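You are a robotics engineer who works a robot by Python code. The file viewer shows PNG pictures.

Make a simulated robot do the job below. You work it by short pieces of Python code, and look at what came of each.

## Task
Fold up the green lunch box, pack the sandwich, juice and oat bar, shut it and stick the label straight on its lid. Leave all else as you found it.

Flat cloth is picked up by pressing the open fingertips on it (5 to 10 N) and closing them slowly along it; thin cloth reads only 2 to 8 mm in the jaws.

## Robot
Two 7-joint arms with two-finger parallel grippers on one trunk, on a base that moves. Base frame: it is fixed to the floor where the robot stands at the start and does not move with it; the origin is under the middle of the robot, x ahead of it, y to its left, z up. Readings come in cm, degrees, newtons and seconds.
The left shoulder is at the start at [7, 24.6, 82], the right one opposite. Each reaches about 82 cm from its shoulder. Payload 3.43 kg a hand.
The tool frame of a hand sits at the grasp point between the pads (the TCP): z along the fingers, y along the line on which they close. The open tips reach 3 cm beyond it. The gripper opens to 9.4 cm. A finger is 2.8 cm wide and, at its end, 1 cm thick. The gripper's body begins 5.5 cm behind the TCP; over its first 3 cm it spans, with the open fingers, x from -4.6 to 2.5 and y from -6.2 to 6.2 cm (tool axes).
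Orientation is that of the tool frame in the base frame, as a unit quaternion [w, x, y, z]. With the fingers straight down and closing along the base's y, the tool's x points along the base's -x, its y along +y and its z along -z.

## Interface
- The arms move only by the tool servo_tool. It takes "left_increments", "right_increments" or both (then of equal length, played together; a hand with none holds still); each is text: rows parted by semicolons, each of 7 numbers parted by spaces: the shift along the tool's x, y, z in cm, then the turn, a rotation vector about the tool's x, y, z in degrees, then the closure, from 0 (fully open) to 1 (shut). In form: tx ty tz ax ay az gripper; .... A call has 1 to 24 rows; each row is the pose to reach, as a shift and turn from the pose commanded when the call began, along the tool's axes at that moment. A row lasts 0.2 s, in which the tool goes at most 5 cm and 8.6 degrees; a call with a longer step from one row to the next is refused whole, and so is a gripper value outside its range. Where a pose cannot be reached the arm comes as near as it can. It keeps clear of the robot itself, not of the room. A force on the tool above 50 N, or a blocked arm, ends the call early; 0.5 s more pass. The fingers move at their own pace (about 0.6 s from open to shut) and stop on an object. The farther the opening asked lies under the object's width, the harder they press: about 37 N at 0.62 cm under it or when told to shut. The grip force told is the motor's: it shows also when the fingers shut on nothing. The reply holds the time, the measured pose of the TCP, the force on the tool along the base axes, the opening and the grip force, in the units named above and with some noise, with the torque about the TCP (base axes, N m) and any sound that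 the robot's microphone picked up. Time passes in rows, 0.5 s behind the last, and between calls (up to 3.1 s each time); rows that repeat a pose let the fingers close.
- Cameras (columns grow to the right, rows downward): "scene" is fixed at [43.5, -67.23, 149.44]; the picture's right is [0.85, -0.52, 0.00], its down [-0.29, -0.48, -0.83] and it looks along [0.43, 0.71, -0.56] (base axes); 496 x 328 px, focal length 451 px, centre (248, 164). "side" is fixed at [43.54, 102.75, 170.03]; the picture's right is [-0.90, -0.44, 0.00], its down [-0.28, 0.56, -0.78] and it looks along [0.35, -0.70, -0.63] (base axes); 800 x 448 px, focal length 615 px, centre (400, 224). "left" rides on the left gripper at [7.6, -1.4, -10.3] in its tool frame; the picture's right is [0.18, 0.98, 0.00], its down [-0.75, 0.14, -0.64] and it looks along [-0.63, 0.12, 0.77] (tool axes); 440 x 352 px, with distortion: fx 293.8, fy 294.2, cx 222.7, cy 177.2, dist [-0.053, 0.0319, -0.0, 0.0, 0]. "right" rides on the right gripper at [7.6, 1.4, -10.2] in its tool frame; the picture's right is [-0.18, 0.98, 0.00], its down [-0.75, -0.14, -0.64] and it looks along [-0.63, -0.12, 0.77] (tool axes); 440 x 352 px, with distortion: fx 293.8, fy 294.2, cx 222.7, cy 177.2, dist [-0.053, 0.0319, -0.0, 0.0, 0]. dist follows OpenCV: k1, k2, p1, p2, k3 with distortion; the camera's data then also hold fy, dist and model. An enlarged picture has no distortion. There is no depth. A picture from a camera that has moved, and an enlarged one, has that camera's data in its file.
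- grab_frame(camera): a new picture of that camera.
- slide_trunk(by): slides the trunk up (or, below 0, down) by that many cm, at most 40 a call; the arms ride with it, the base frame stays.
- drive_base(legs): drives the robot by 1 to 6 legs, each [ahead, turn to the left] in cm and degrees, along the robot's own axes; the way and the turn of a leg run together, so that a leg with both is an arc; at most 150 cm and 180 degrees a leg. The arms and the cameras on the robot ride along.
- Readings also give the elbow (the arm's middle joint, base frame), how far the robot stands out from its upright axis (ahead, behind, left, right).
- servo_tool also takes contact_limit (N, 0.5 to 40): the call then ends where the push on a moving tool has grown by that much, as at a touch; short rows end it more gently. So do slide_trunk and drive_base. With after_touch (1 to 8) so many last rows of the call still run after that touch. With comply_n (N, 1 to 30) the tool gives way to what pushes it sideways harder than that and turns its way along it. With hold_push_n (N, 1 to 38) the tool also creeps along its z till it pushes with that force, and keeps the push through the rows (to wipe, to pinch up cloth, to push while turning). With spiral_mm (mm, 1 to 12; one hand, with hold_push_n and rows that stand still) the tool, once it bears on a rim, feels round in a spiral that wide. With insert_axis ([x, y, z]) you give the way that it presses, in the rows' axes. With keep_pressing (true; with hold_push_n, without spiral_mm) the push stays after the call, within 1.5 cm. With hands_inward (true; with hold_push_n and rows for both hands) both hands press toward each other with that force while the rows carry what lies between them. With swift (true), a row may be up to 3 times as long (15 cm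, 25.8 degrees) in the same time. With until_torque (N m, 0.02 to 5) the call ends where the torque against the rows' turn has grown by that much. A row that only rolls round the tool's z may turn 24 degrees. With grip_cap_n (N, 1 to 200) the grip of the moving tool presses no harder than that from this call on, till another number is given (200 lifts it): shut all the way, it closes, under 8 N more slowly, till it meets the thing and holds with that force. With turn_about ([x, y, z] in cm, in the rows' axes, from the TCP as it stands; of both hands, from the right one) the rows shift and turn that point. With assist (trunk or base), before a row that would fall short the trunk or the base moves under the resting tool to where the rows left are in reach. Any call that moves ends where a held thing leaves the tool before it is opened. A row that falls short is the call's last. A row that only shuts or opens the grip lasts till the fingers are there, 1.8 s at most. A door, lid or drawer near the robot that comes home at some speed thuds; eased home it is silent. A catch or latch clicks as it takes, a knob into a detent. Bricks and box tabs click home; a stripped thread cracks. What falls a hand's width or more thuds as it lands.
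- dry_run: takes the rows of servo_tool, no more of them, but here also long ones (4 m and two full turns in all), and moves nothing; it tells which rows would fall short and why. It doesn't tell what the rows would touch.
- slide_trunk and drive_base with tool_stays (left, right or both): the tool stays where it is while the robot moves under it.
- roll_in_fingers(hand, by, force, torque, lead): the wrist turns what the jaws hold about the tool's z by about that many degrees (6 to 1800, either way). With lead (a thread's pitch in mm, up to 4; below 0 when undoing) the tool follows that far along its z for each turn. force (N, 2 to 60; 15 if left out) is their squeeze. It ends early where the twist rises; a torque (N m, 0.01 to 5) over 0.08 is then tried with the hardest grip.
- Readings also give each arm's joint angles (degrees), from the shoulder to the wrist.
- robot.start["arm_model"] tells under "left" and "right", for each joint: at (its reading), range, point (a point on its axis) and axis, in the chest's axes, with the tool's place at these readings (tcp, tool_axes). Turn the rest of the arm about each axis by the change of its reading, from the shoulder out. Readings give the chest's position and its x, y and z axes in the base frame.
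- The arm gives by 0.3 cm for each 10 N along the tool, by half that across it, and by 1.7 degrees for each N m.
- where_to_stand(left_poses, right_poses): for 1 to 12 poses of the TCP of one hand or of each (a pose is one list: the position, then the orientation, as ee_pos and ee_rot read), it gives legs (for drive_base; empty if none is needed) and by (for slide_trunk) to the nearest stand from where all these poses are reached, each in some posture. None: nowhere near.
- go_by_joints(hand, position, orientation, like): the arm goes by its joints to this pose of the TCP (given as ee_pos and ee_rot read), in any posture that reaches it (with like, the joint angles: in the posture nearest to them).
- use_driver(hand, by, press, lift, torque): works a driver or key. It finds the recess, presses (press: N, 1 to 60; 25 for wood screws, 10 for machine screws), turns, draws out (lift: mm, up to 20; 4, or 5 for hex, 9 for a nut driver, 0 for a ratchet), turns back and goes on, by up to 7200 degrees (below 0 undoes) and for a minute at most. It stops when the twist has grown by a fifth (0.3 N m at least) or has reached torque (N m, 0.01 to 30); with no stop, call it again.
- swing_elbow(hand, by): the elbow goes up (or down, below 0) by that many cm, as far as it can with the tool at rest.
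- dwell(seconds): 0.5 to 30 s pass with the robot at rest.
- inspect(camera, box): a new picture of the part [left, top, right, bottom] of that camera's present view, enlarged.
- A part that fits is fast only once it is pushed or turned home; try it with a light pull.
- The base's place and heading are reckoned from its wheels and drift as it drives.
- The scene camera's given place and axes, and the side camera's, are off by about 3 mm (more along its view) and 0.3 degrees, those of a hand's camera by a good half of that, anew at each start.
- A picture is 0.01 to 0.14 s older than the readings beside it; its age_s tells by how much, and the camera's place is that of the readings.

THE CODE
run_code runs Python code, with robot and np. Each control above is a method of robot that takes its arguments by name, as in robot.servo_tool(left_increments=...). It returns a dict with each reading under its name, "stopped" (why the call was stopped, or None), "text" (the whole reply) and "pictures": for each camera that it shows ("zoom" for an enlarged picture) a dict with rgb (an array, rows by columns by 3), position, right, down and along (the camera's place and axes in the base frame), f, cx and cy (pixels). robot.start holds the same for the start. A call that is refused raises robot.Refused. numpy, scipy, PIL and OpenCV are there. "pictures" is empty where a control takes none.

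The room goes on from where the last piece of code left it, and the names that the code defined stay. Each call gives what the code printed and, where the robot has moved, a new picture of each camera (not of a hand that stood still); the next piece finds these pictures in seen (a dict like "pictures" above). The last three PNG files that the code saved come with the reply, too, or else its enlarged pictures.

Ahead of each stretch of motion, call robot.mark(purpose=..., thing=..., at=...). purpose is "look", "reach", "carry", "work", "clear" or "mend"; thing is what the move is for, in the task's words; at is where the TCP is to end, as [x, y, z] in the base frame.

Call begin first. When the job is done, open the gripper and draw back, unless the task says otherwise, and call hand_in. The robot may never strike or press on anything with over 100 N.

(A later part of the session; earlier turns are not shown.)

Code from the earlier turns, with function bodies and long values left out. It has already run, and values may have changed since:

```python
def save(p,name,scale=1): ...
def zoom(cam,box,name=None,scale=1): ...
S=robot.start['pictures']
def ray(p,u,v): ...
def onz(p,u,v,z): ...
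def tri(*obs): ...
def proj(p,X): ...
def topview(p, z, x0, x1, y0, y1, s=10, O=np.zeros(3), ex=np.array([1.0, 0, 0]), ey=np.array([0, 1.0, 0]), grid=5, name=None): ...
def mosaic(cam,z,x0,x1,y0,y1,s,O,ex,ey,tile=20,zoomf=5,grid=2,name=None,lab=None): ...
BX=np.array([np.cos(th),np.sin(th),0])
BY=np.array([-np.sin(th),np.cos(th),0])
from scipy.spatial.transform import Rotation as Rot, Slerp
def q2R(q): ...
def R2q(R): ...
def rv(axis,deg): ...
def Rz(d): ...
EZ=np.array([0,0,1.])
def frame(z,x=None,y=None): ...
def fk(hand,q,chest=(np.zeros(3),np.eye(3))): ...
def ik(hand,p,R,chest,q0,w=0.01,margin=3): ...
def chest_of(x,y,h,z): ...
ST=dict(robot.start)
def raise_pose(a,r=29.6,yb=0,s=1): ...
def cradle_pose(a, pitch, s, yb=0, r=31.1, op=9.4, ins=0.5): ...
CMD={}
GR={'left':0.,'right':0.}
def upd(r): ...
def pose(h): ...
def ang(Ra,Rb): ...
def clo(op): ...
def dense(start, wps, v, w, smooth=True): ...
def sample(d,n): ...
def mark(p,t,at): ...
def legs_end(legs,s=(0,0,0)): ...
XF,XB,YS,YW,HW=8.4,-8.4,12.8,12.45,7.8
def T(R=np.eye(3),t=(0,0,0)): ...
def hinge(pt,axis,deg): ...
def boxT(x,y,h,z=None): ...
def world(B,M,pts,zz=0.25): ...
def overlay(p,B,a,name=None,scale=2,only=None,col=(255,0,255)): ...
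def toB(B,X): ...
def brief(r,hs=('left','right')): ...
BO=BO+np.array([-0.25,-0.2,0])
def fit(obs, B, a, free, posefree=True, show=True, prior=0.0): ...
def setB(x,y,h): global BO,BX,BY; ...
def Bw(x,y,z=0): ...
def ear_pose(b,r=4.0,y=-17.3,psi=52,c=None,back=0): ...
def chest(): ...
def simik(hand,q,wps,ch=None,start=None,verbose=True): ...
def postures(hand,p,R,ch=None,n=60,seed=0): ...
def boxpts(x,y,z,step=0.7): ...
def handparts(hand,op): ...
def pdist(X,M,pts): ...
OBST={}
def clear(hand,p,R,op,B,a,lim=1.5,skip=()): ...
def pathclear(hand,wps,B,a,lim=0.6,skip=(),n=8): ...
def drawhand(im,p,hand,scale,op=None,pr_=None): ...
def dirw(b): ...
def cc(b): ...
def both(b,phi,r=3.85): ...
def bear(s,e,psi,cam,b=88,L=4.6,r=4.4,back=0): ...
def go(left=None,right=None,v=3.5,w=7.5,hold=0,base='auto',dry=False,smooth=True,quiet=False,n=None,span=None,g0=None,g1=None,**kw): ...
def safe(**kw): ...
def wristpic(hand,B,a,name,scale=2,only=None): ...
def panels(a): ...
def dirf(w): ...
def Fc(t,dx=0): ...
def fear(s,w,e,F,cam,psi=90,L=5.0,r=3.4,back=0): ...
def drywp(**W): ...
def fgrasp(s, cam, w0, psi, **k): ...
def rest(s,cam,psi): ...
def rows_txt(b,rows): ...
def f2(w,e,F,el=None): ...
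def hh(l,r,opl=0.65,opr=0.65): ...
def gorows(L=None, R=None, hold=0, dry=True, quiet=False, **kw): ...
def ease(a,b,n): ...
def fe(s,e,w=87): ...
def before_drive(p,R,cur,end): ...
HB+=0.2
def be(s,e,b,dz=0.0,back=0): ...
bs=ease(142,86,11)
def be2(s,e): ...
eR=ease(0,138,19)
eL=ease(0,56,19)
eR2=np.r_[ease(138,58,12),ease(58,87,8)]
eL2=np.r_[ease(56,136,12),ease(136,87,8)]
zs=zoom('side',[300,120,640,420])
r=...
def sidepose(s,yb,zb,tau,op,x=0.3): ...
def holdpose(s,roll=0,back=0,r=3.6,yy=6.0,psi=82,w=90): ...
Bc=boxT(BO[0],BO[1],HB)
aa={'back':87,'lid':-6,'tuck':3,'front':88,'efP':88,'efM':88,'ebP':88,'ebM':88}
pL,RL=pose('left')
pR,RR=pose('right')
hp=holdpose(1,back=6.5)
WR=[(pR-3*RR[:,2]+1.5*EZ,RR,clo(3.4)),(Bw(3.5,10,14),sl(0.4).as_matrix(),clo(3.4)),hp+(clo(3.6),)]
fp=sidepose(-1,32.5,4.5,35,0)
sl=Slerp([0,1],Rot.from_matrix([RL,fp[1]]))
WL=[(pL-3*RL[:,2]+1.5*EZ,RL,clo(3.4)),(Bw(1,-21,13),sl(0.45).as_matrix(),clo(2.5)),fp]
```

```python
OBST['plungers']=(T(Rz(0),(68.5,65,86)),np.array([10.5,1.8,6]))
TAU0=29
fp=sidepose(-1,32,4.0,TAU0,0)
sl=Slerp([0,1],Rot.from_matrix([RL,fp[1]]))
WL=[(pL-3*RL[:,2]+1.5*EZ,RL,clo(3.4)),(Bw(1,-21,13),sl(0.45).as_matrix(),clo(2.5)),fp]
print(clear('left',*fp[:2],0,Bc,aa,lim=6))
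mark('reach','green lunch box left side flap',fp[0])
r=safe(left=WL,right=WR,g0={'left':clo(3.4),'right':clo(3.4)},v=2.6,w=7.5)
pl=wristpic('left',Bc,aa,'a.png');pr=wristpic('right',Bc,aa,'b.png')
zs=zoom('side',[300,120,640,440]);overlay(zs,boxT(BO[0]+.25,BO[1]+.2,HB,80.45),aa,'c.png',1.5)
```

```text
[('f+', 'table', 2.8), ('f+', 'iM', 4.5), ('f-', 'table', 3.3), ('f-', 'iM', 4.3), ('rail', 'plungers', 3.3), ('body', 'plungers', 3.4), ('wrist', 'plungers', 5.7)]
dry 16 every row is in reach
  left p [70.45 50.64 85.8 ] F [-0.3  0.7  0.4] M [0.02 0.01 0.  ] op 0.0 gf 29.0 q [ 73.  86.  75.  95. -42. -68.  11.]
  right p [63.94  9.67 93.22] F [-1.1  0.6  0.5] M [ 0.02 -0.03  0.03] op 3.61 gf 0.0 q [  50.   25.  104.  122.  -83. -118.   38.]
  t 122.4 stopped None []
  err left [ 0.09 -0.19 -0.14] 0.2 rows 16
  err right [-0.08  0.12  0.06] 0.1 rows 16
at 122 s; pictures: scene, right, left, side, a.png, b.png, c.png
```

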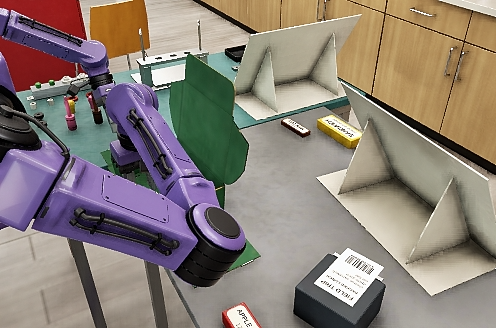

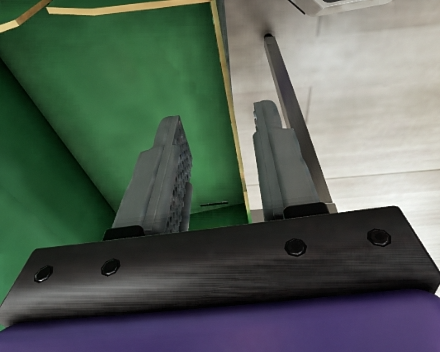

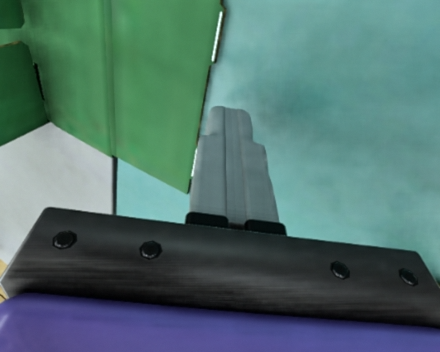

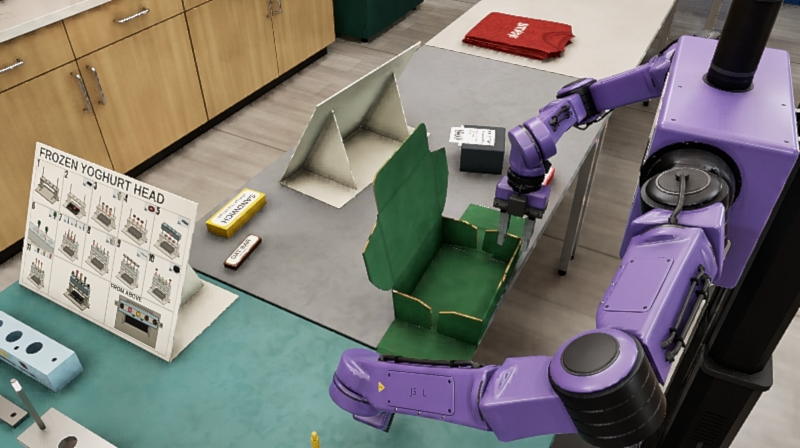

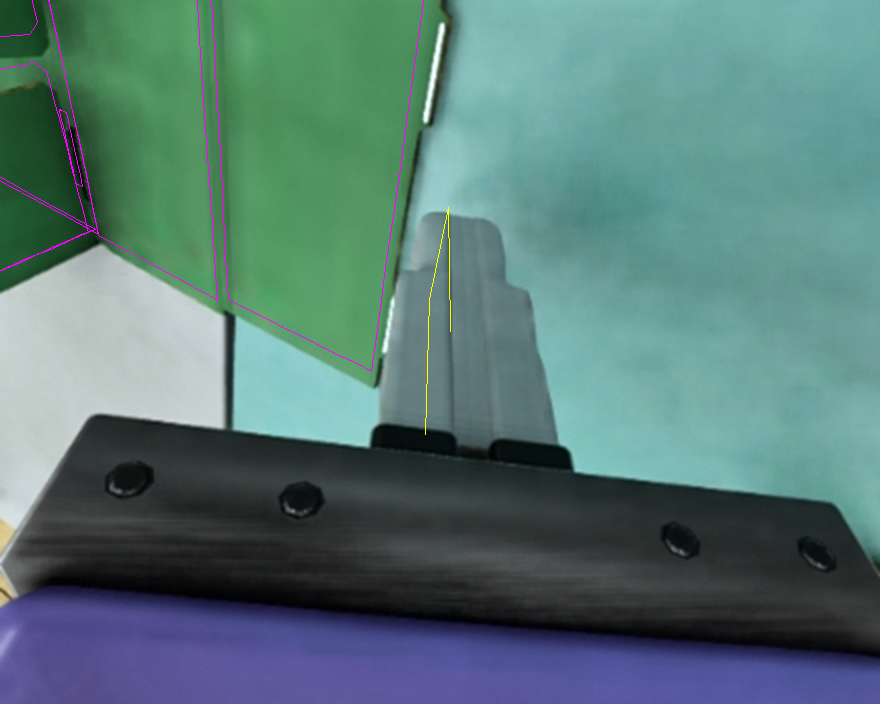

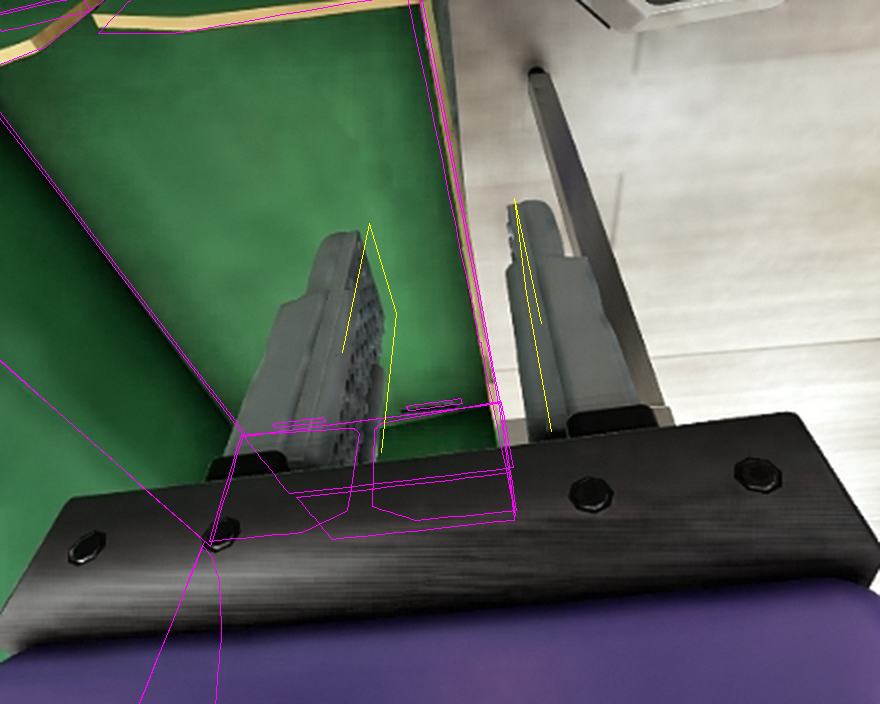

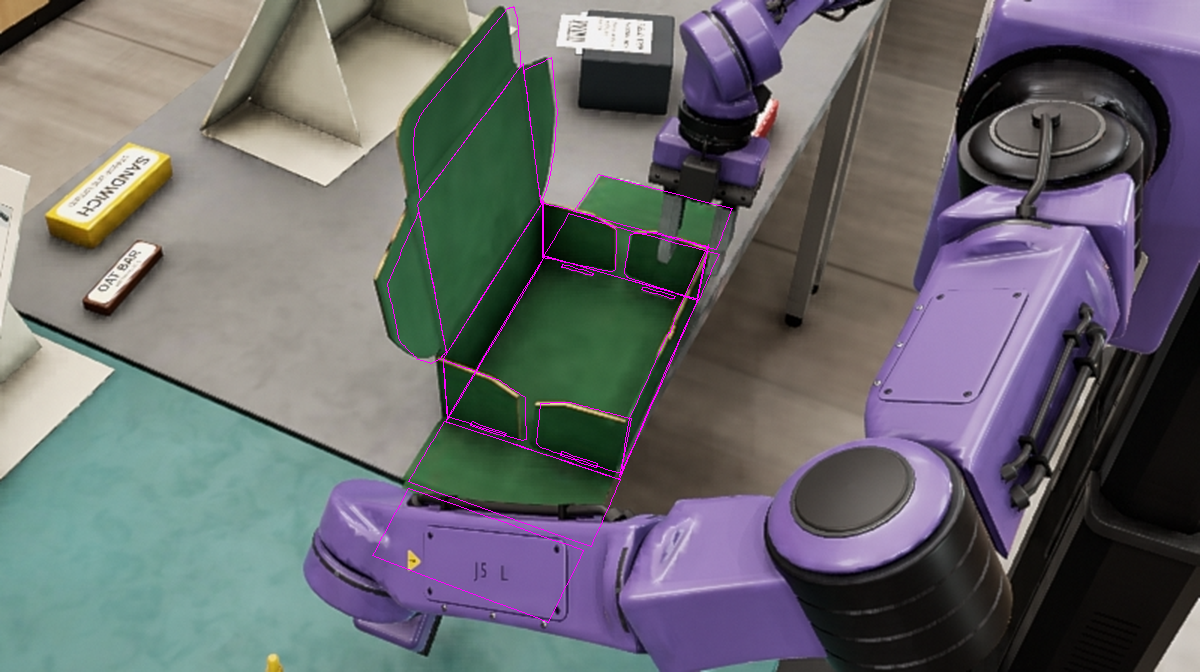

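```python
obsA=[(pl,'iM',(-7.8,-28.85),(375,385),2),(pl,'sM',(-8.45,-20.6),(225,313),2),(pl,'base',(-8.4,-12.8),(101,244),2),(pl,'iM',(2.9,-28.85),(421,131),2),
(pr,'base',(4.4,-12.1),(430,408),2),(pr,'front',(16.2,12.45),(422,0),2)]
fit(obsA,(BO[0],BO[1],HB,80.0),aa,[]);fit(obsA,(BO[0],BO[1],HB,80.0),aa,['dz'])
obsS=[(zs,'iP',(-7.8,28.85),(597,175),1.5),(zs,'iP',(7.8,28.85),(733,207),1.5),(zs,'base',(-8.4,-12.8),(445,420),1.5),(zs,'base',(8.4,-12.8),(620,477),1.5),(zs,'sM',(-8.45,-20.6),(403,486),1.5),(zs,'back',(-16.15,-12.45),(440,359),1.5),(zs,'back',(-16.15,12.45),(543,203),1.5),(zs,'duM',(-29.4,-18.55),(375,279),1.5),(zs,'duP',(-29.4,18.55),(549,58),1.5),(zs,'front',(16.2,-12.45),(628,421),1.5)]
bS,aS=fit(obsS,(BO[0]+.25,BO[1]+.2,HB,80.45),aa,['back','lid','front'])
print(BO,HB)
```

```text
pose [ 72.2   17.55 181.14  80.  ] {'back': 87.0, 'lid': -6.0, 'tuck': 3.0, 'front': 88.0, 'efP': 88.0, 'efM': 88.0, 'ebP': 88.0, 'ebM': 88.0} res [0.12 0.19 0.09 0.16 0.1  0.31]
pose [ 72.21  17.52 180.93  80.  ] {'back': 87.0, 'lid': -6.0, 'tuck': 3.0, 'front': 88.0, 'efP': 88.0, 'efM': 88.0, 'ebP': 88.0, 'ebM': 88.0, 'dz': -0.2} res [0.09 0.14 0.18 0.08 0.1  0.25]
pose [ 72.46  17.54 182.12  80.45] {'back': 86.7, 'lid': -8.0, 'tuck': 3.0, 'front': 87.0, 'efP': 88.0, 'efM': 88.0, 'ebP': 88.0, 'ebM': 88.0} res [0.24 0.31 0.2  0.39 0.44 0.08 0.23 0.41 0.29 0.19]
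[72.1  17.22  0.  ] 182.43997998380866
at 122 s; pictures: none, as the robot has not moved
```

```python
HB=181.8;setB(72.2,17.45,HB);Bc=boxT(BO[0],BO[1],HB)
def ball_rim(al,rho):
    M=panels({'sP':90,'iP':al})['iP'][0];X=M@np.array([0,21.25+rho,-0.5,1]);return X[1],X[2]
def rimpose(s,al):
    rho=np.interp(al,[30,120,180],[5.2,5.3,5.9]);tau=np.interp(al,[30,60,90,120,150,170,180],[24,22,19,12,5,1,0])
    yo=np.interp(al,[30,60,90,120,150,180],[15,14.2,13.55,13.3,13.3,13.25]);yb,zb=ball_rim(al,rho);t=np.radians(tau)
    yb-=0.2*np.clip((al-160)/20,0,1)
    op=(yo-yb+0.5*np.sin(t))/np.cos(t)-0.5
    return sidepose(s,yb,zb,tau,op)
def arcpose(s,th,tau0=TAU0):
    R=np.interp(th,[7,15,30,45,60,75,99.4],[15,14.4,13.9,13.6,13.4,13.35,13.4]);t=np.radians(th)
    return sidepose(s,12.8+R*np.cos(t),0.15+R*np.sin(t),np.interp(th,[7,50,99.4],[tau0,29,24]),np.interp(th,[60,99.4],[0,4.5]))
for al in (30,60,90,120,150,170,180):
    p,R,g=rimpose(-1,al);print(al,np.array(ball_rim(al,5.3)),toB(Bc,p),round(9.4*(1-g),1),clear('left',p,R,9.4*(1-g),Bc,dict(aa,sM=90,iM=al),lim=0.8),hh((p,R),holdpose(1),9.4*(1-g)))
print(drywp(left=[arcpose(-1,t) for t in (7,30,60,99)]+[rimpose(-1,a) for a in (60,90,130,180)]))
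hp=holdpose(1)
mark('reach','green lunch box front wall',hp[0])
r=safe(right=[holdpose(1,back=3)+(clo(3.4),),hp+(clo(3),)],left=[sidepose(-1,31.5,1.9,TAU0,0)],v=2,g1={'right':1})
if r and not r['stopped'] and ST['right_opening']>0.2:
    mark('work','green lunch box left side wall',arcpose(-1,7)[0])
    r=safe(right=[holdpose(1,6.5)+(1,)],left=[arcpose(-1,7)],w=1.8,v=1.2,span={'right':(0,0.55),'left':(0.45,1)},hold=1)
```

```text
30 [10.54 13.49] [  0.3  -14.14  14.56] 4.5 [('f-', 'iM', 0.0)] 13.5
60 [ 8.21 11.73] [  0.3  -12.5   12.68] 6.1 [('f-', 'iM', 0.0)] 11.4
90 [7.04 9.06] [  0.3  -11.44  10.2 ] 6.5 [('f+', 'efM', 0.7), ('f+', 'ebM', 0.7), ('f+', 'sM', 0.6), ('f-', 'iM', 0.0)] 10.7
120 [7.32 6.19] [  0.3  -11.13   7.93] 5.7 [('f+', 'efM', 0.4), ('f+', 'ebM', 0.4), ('f+', 'sM', 0.3), ('f-', 'iM', 0.0)] 9.6
150 [8.96 3.85] [  0.3  -11.54   5.86] 4.1 [('f+', 'efM', 0.4), ('f+', 'ebM', 0.4), ('f+', 'sM', 0.3), ('f-', 'iM', 0.0)] 9.4
170 [10.59  2.9 ] [  0.3  -12.13   4.88] 2.4 [('f+', 'efM', 0.4), ('f+', 'ebM', 0.4), ('f+', 'sM', 0.3), ('f-', 'iM', 0.0)] 9.8
180 [11.5   2.65] [  0.3  -12.52   4.55] 1.4 [('f+', 'efM', 0.4), ('f+', 'ebM', 0.4), ('f+', 'sM', 0.3), ('f-', 'efM', 0.7), ('f-', 'ebM', 0.8), ('f-', 'iM', 0.2)] 10.1
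every row is in reach
dry 6 every row is in reach
  left p [70.84 50.47 83.71] F [-0.3 -0.5  0.5] M [-0.02 -0.02 -0.03] op 0.0 gf 29.1 q [ 72.  83.  74.  92. -41. -65.   8.]
  right p [63.96 10.78 86.68] F [-0.5  0.2  0.7] M [ 0.26 -0.05 -0.01] op 0.7 gf 36.6 q [  42.   23.  102.  115.  -96. -111.   30.]
  t 124.2 stopped None []
  err left [-0.02 -0.1  -0.13] 0.1 rows 6
  err right [-0.05  0.01 -0.04] 0.3 rows 6
dry 11 every row is in reach
  left p [70.98 46.78 83.87] F [-0.4  2.7 -0.8] M [-0.02 -0.02 -0.04] op 0.0 gf 28.9 q [ 73.  82.  72.  97. -46. -61.  13.]
  right p [63.83  9.94 87.37] F [ 0.2 -2.8  0.5] M [-0.31  0.01  0.  ] op 0.7 gf 36.6 q [  40.   28.  105.  120.  -99. -104.   24.]
  t 127.0 stopped None []
  err left [ 0.    0.02 -0.05] 0.1 rows 12
  err right [-0.2  -0.03 -0.03] 0.5 rows 12
at 127 s; pictures: scene, right, left, side
```

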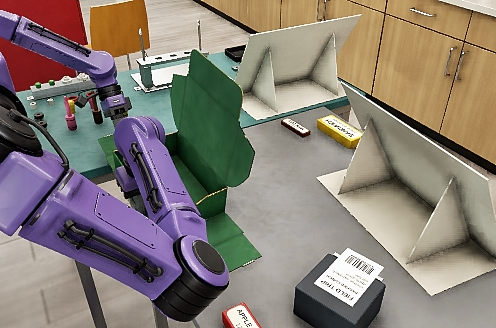

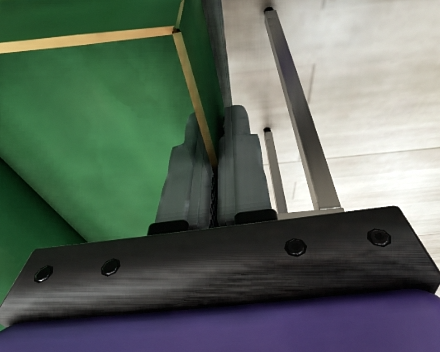

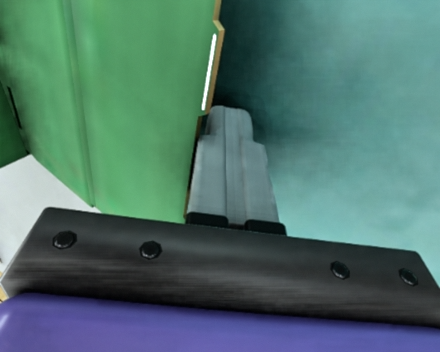

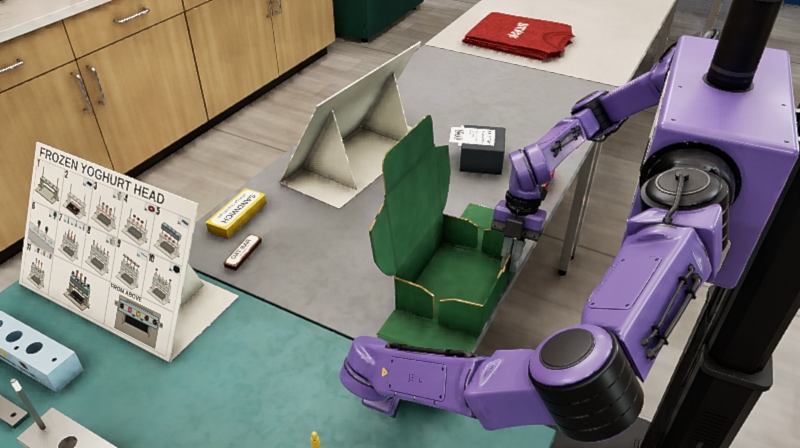

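```python
zl=zoom('left',[140,20,300,230],'a.png',2)
Bt=Bc@hinge((0,YS,0),(1,0,0),-6.0)
pl=wristpic('left',Bt,aa,'b.png')
p,R=pose('left');print('ball',toB(Bc,p+2.5*R[:,2]))
# edge height from the tab corner, assuming it lies at box y=-28.6
o,d=ray(pl,202,116);print([toB(Bc,o+d*(z-o[2])/d[2]) for z in (82,83,84,85)])
```

```text
ball [  0.3  -28.14   1.68]
[array([  0.94, -27.12,   2.  ]), array([  1.55, -27.64,   3.  ]), array([  2.16, -28.17,   4.  ]), array([  2.77, -28.7 ,   5.  ])]
at 127 s; pictures: a.png, b.png
```

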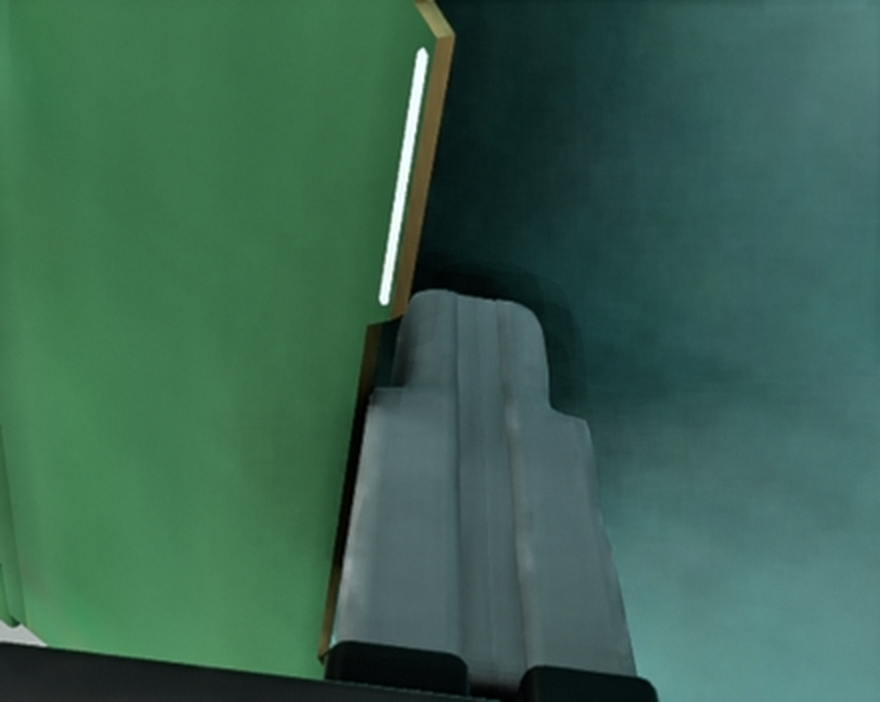

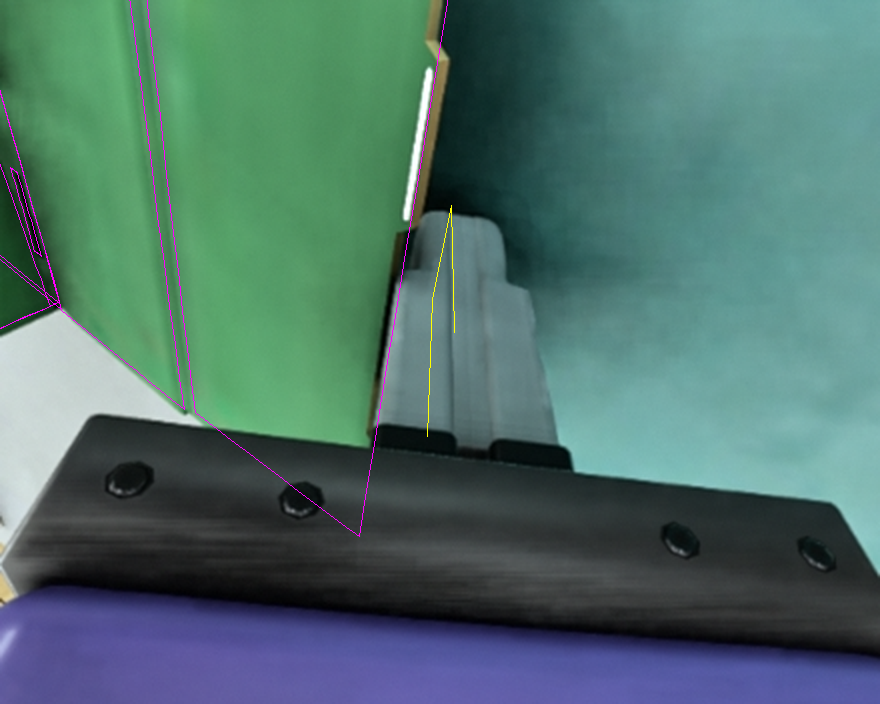

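```python
WL=[arcpose(-1,t) for t in (12,18,26,35,45,55,65,75,87,99.4)]
mark('work','green lunch box left side wall',WL[-1][0])
r=safe(left=WL,right=[(holdpose(1,0)[0]+0.05*EZ,holdpose(1,0)[1],1)],v=1.4,w=5,span={'right':(0,0.3)},hold=2)
pl=wristpic('left',Bc,dict(aa,sM=90,iM=30),'a.png')
zs=zoom('side',[330,150,600,420]);overlay(zs,boxT(BO[0]+.25,BO[1]+.2,HB,80.45),dict(aa,sM=90,iM=30),'b.png',1.5)
```

```text
dry 16 every row is in reach
  left p [71.51 31.51 94.54] F [-1.5  3.  -0.6] M [ 0.07 -0.02  0.02] op 4.48 gf 0.0 q [ 82.  77.  81. 123. -63. -71.  60.]
  right p [63.91 10.83 86.79] F [ 0.1 -2.7 -0.8] M [ 0.23 -0.01 -0.12] op 0.7 gf 36.9 q [  42.   24.  102.  116.  -96. -111.   31.]
  t 130.8 stopped None ['left_mean force: [0.43, 2.81, -0.93]', 'right_mean force: [-0.25, -3.09, -0.03]']
  err left [ 0.05 -0.06  0.  ] 0.4 rows 18
  err right [-0.1   0.06  0.02] 0.8 rows 18
at 131 s; pictures: scene, right, left, side, a.png, b.png
```

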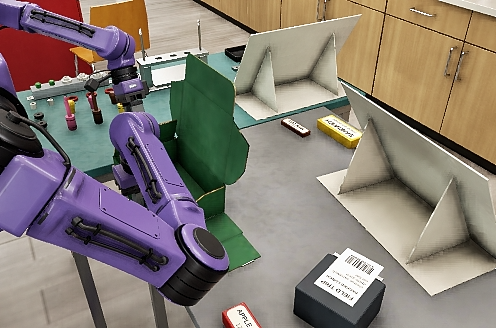

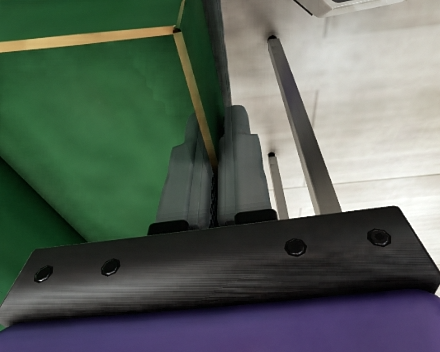

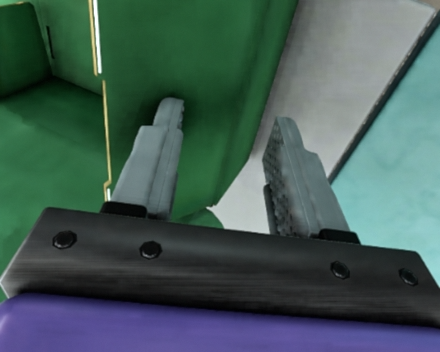

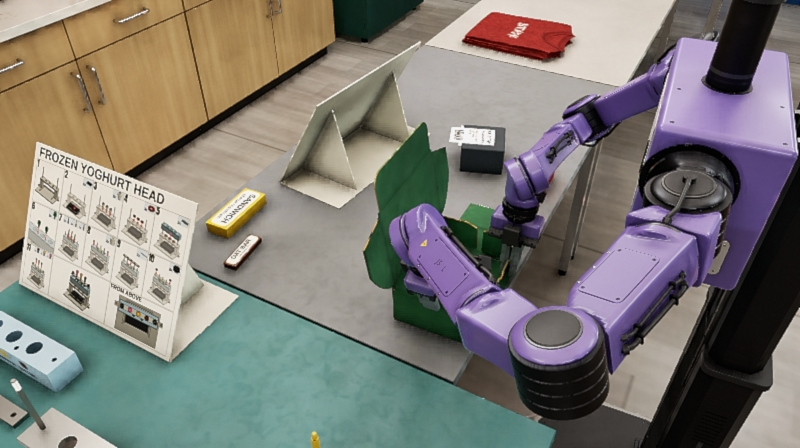

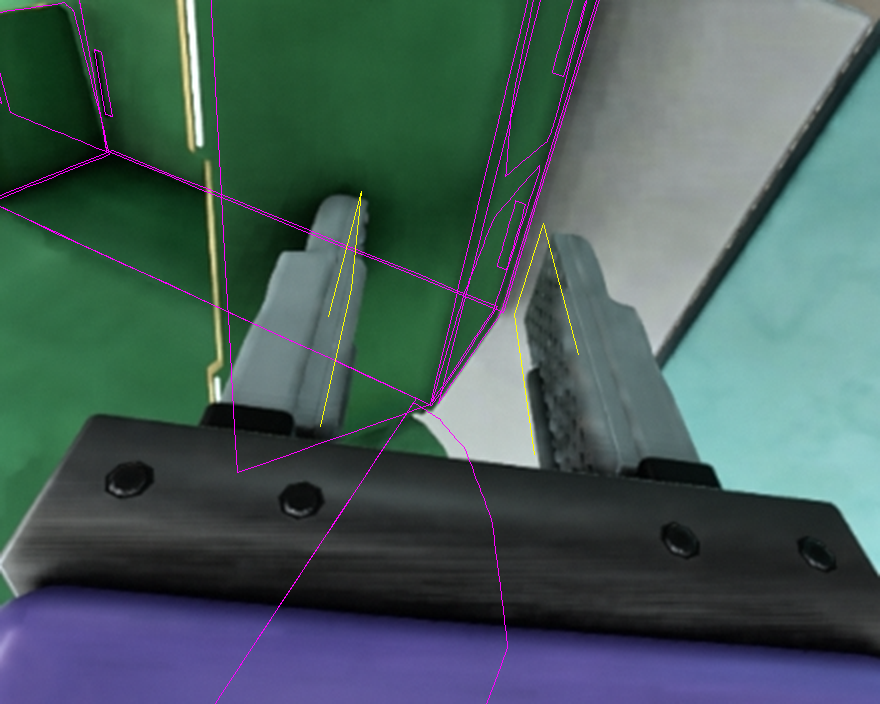

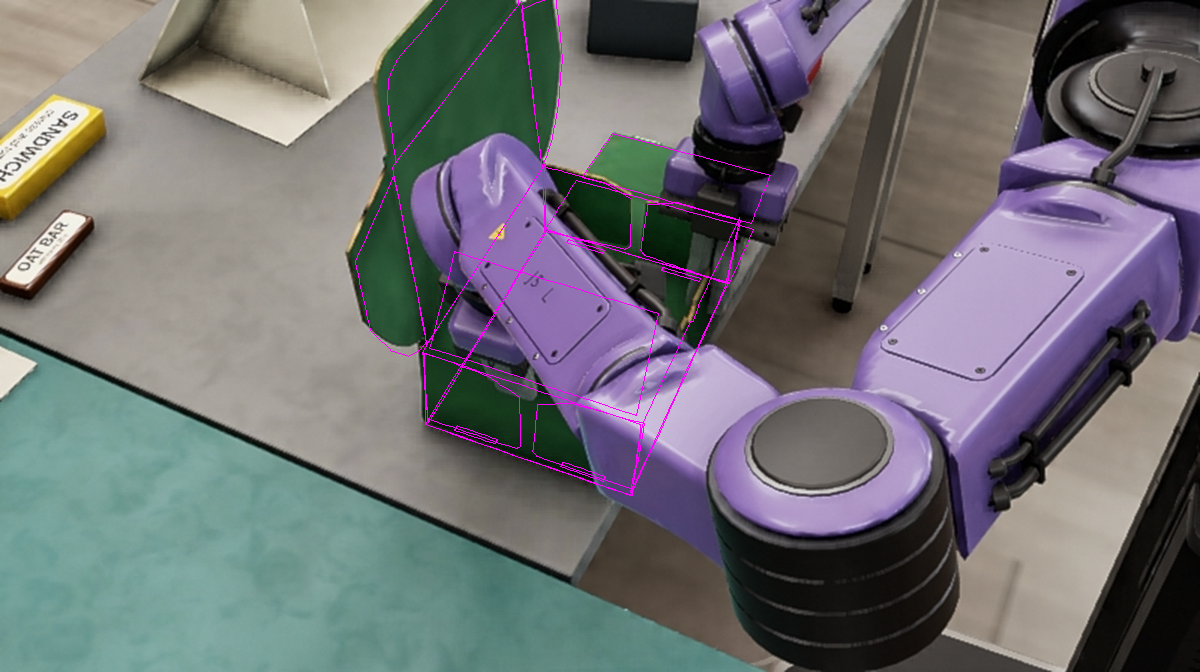

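```python
als=ease(30,150,17)
mark('work','green lunch box left inner wall',rimpose(-1,180)[0])
r=gorows([rimpose(-1,a) for a in als],None,hold=2)
pl=wristpic('left',Bc,dict(aa,sM=90,iM=150),'a.png')
```

```text
left p [71.49 28.73 85.8 ] F [ 1. -1.  2.] M [-0.11 -0.04  0.01] op 4.12 gf 0.7 q [ 76.  59.  75. 117. -86. -76.  83.]
  right p [63.9  10.74 86.83] F [ 0.5  1.2 -1.6] M [-0.06 -0.04  0.03] op 0.7 gf 37.2 q [  42.   23.  102.  115.  -97. -111.   30.]
  t 134.7 stopped None ['left_mean force: [0.23, -1.88, 2.42]', 'right_mean force: [0.04, 0.98, -1.89]']
  err left [-0.05 -0.25 -0.06] 0.2 rows 19
at 135 s; pictures: scene, left, side, a.png
```

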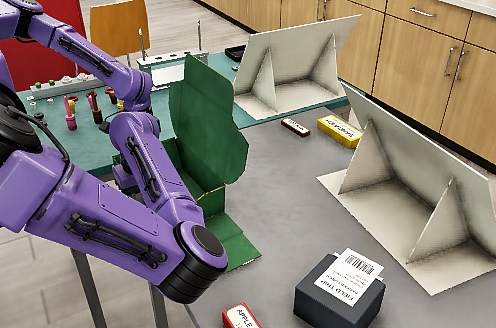

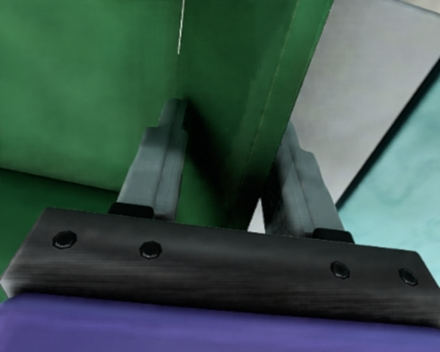

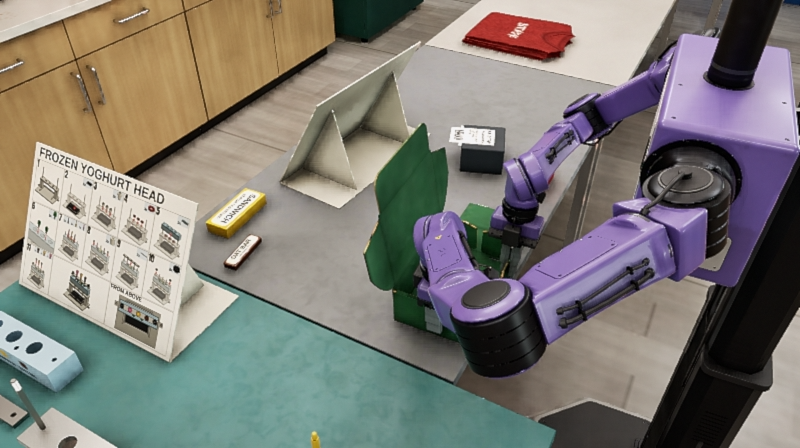

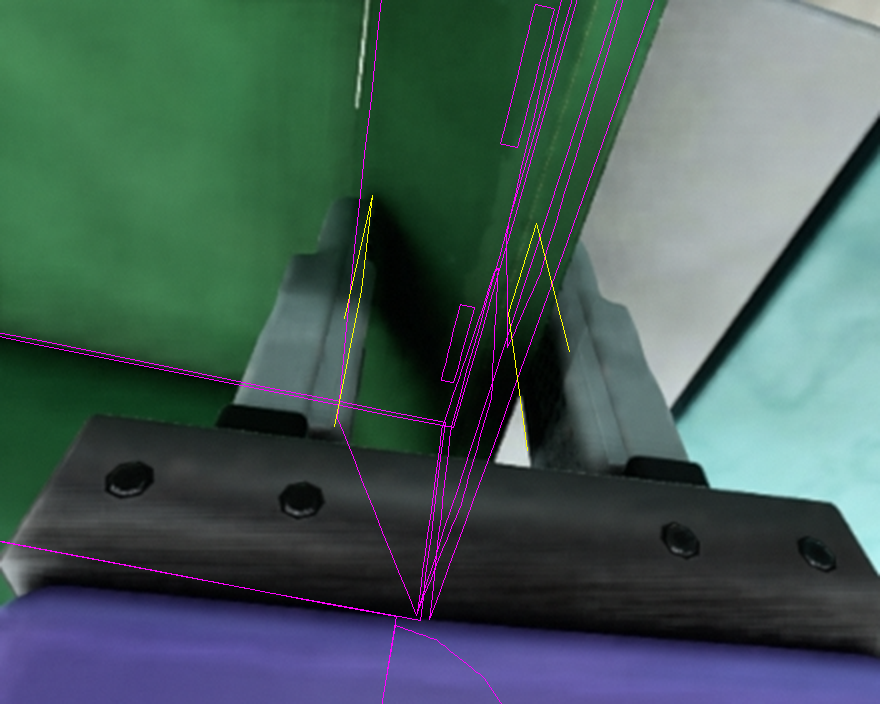

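```python
rows=[rimpose(-1,a) for a in ease(150,180,8)]
rows=[(p-0.12*BY*(i+1)/8,R,g) for i,(p,R,g) in enumerate(rows)]
rows+= [(rows[-1][0],rows[-1][1],1.0)]
r=gorows(rows,None,hold=2)
print(r['text'])
pl=wristpic('left',Bc,dict(aa,sM=90,iM=180),'a.png')
```

```text
left p [71.45 29.17 85.28] F [ -0.8 -13.4  19.4] M [-1.59  0.12  0.06] op 2.3 gf 31.2 q [ 76.  58.  74. 117. -86. -78.  84.]
  right p [63.82 10.9  86.73] F [ 1.1  8.4 -3.8] M [ 0.   -0.11  0.13] op 0.7 gf 37.0 q [  42.   23.  102.  115.  -96. -111.   30.]
  t 137.0 stopped None ['left_mean force: [-1.24, -13.33, 19.05]', 'right_mean force: [1.5, 8.68, -3.32]']
  err left [-0.05 -0.91  0.73] 3.2 rows 11
time: 137.0
left_ee_pos: [71.45, 29.17, 85.28]
left_ee_rot: [0.001, -0.015, 0.999, -0.028]
left_force: [-0.8, -13.4, 19.4]
left_mean force: [-1.24, -13.33, 19.05]
left_moment: [-1.59, 0.12, 0.06]
left_opening: 2.3
left_finger_force: 31.2
left_joint angles: [75.8, 58.5, 74.2, 116.7, -86.5, -78.1, 84.2]
left_elbow: [54.08, 55.93, 116.99]
right_ee_pos: [63.82, 10.9, 86.73]
right_ee_rot: [-0.051, 0.716, -0.694, -0.049]
right_force: [1.1, 8.4, -3.8]
right_mean force: [1.5, 8.68, -3.32]
right_moment: [0.0, -0.11, 0.13]
right_opening: 0.7
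right_finger_force: 37.0
right_joint angles: [42.4, 22.8, 101.9, 115.2, -96.5, -111.2, 30.5]
right_elbow: [59.23, -24.98, 102.13]
left joints allow a turn about the tool's z of: [250.0, -80.0]
trunk travel left (down, up): [-80.4, 3.6]
robot x, y, heading: [32.07, 7.29, 2.4]
stands out: [45.7, 27.2, 54.8, 39.5]
chest position: [31.82, 7.33, 122.28]
chest axes: [[0.9993, 0.0368, 0.0012], [-0.0368, 0.9993, 0.0013], [-0.0012, -0.0013, 1.0]]
at 137 s; pictures: scene, left, side, a.png
```

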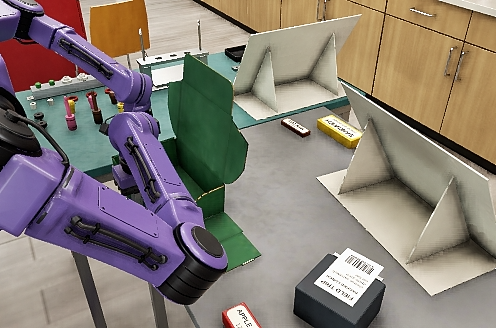

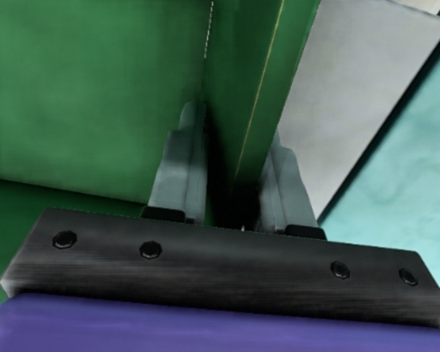

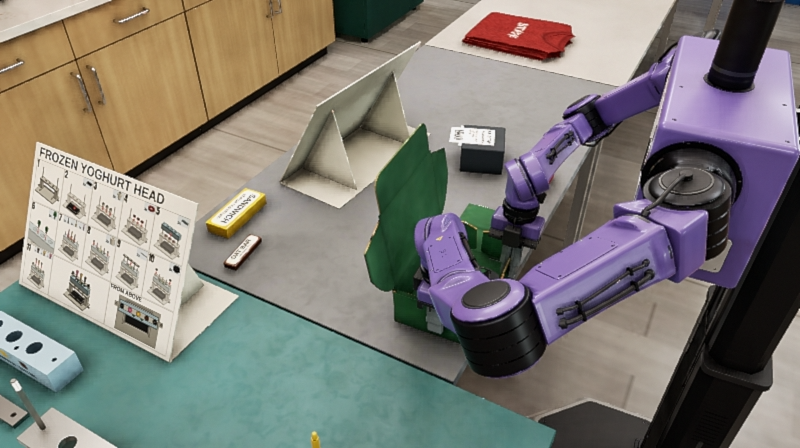

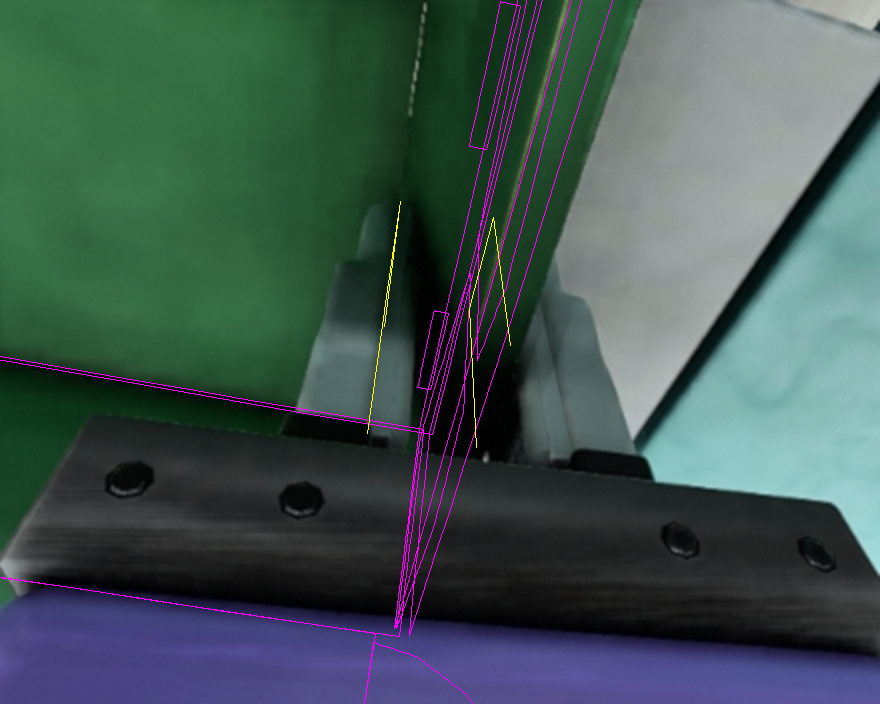

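```python
pc,Rc=CMD['left']
mark('work','green lunch box left inner wall',pc+0.9*EZ)
r=go(left=[(pc+0.9*EZ+0.35*BY,Rc,1)],v=0.25,hold=3)
pl=wristpic('left',Bc,dict(aa,sM=90,iM=180),'a.png')
```

```text
left p [71.36 29.99 85.47] F [ -3.6 -13.3  17.4] M [-1.   -0.09  0.15] op 1.45 gf 34.3 q [ 77.  57.  73. 117. -86. -83.  88.]
  right p [63.74 11.   86.79] F [ 1.9 11.3 -4.3] M [-0.1  -0.12  0.17] op 0.71 gf 36.7 q [  42.   23.  102.  115.  -97. -111.   30.]
  t 138.8 stopped None ['left_mean force: [-3.87, -14.13, 18.06]', 'right_mean force: [1.73, 12.52, -5.0]']
  err left [-0.15  0.26  0.02] 1.2 rows 7
at 139 s; pictures: scene, left, side, a.png
```

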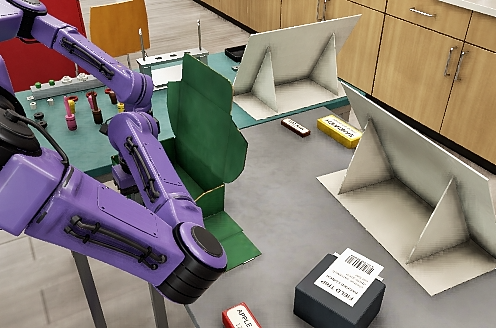

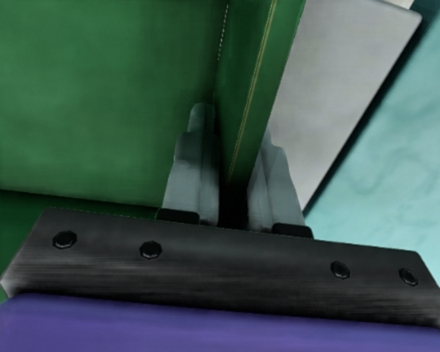

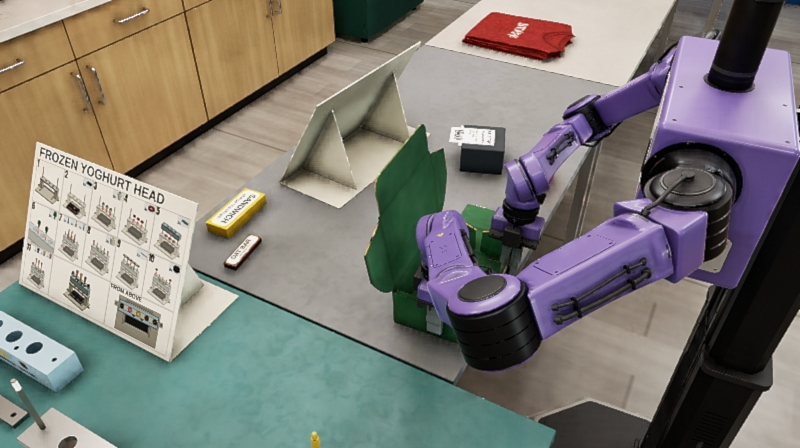

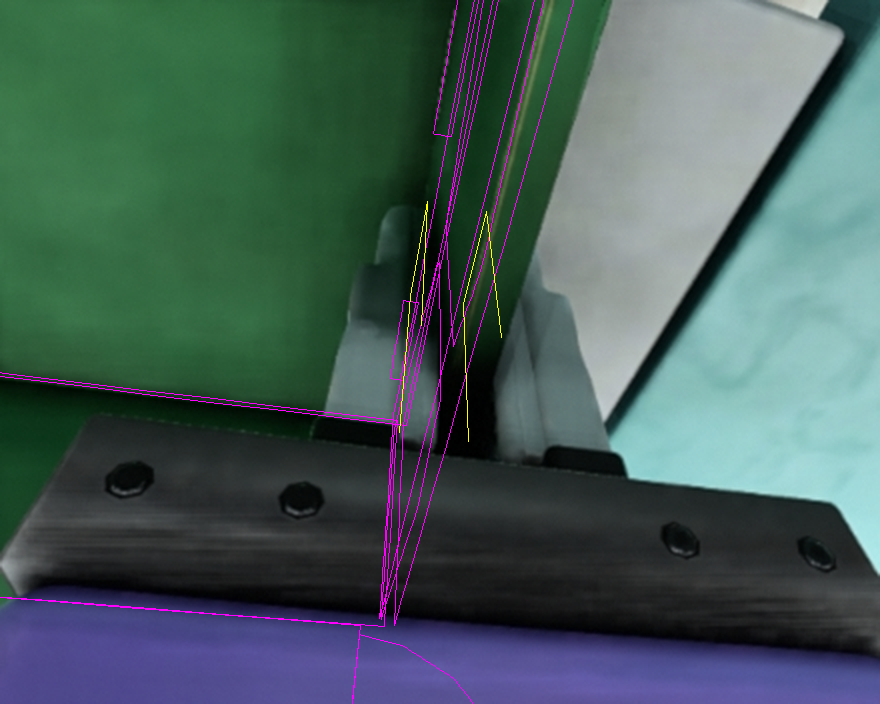

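```python
print(r['text'])
zl=zoom('left',[170,0,310,112],'a.png',2)
zr=zoom('right',[0,0,440,352],'b.png',1)
```

```text
time: 138.8
left_ee_pos: [71.36, 29.99, 85.47]
left_ee_rot: [0.001, -0.019, 1.0, 0.01]
left_force: [-3.6, -13.3, 17.4]
left_mean force: [-3.87, -14.13, 18.06]
left_moment: [-1.0, -0.09, 0.15]
left_opening: 1.45
left_finger_force: 34.3
left_joint angles: [77.4, 56.8, 72.6, 116.6, -86.4, -82.6, 88.4]
left_elbow: [54.97, 55.65, 117.35]
right_ee_pos: [63.74, 11.0, 86.79]
right_ee_rot: [-0.052, 0.717, -0.693, -0.05]
right_force: [1.9, 11.3, -4.3]
right_mean force: [1.73, 12.52, -5.0]
right_moment: [-0.1, -0.12, 0.17]
right_opening: 0.71
right_finger_force: 36.7
right_joint angles: [42.3, 22.7, 101.9, 115.1, -96.8, -111.0, 30.2]
right_elbow: [59.05, -24.69, 102.01]
left joints allow a turn about the tool's z of: [260.0, -80.0]
trunk travel left (down, up): [-80.4, 3.6]
robot x, y, heading: [32.07, 7.29, 2.4]
stands out: [45.7, 27.2, 54.4, 39.4]
chest position: [31.85, 7.24, 122.27]
chest axes: [[0.9993, 0.0372, 0.0014], [-0.0372, 0.9993, 0.0006], [-0.0014, -0.0007, 1.0]]
at 139 s; pictures: a.png, b.png
```

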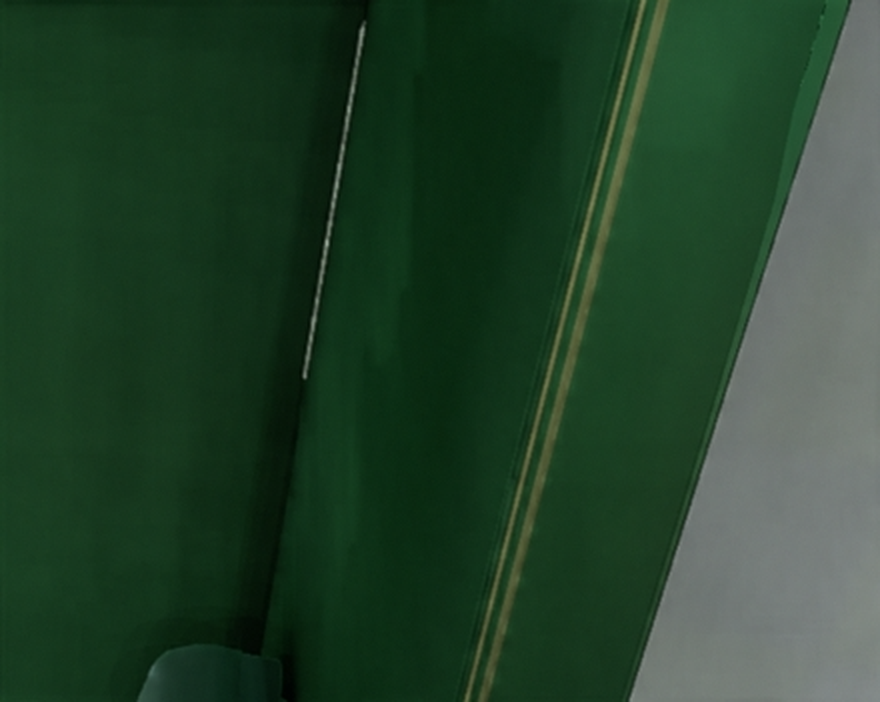

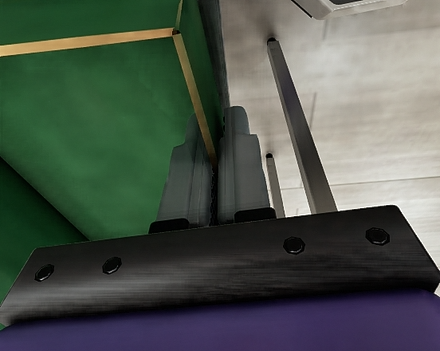

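```python
pm=np.array([71.45,29.17,85.28]);Rm=q2R([0.001,-0.015,0.999,-0.028]);tg=pc+0.9*EZ+0.35*BY
pt=pc+Rc@Rm.T@(tg-pm);Rt=Rc@Rm.T@Rc;print(pc,pt,Rt[:,2])
CMD['left']=(pt,Rt)
r=go(left=[(np.array([pt[0]-0.1,pt[1]-0.3,85.45]),Rt,1)],v=0.2,hold=3,base='cmd')
zl=zoom('left',[170,0,310,112],'a.png',2)
```

```text
[71.5  30.08 84.55] [71.57 30.63 84.75] [-0.    0.06 -1.  ]
  left p [71.38 29.89 85.5 ] F [-0.5 -7.5  2.4] M [-0.67  0.16  0.23] op 1.35 gf 29.2 q [ 78.  56.  72. 117. -86. -84.  89.]
  right p [63.89 10.96 86.85] F [ 0.2  8.3 -2. ] M [ 0.12 -0.09  0.32] op 0.71 gf 37.1 q [  42.   23.  102.  116.  -96. -111.   30.]
  t 140.4 stopped None ['left_mean force: [-0.49, -7.13, 2.75]', 'right_mean force: [0.3, 7.44, -1.77]']
  err left [-0.09 -0.44  0.05] 1.4 rows 8
at 140 s; pictures: scene, side, a.png
```

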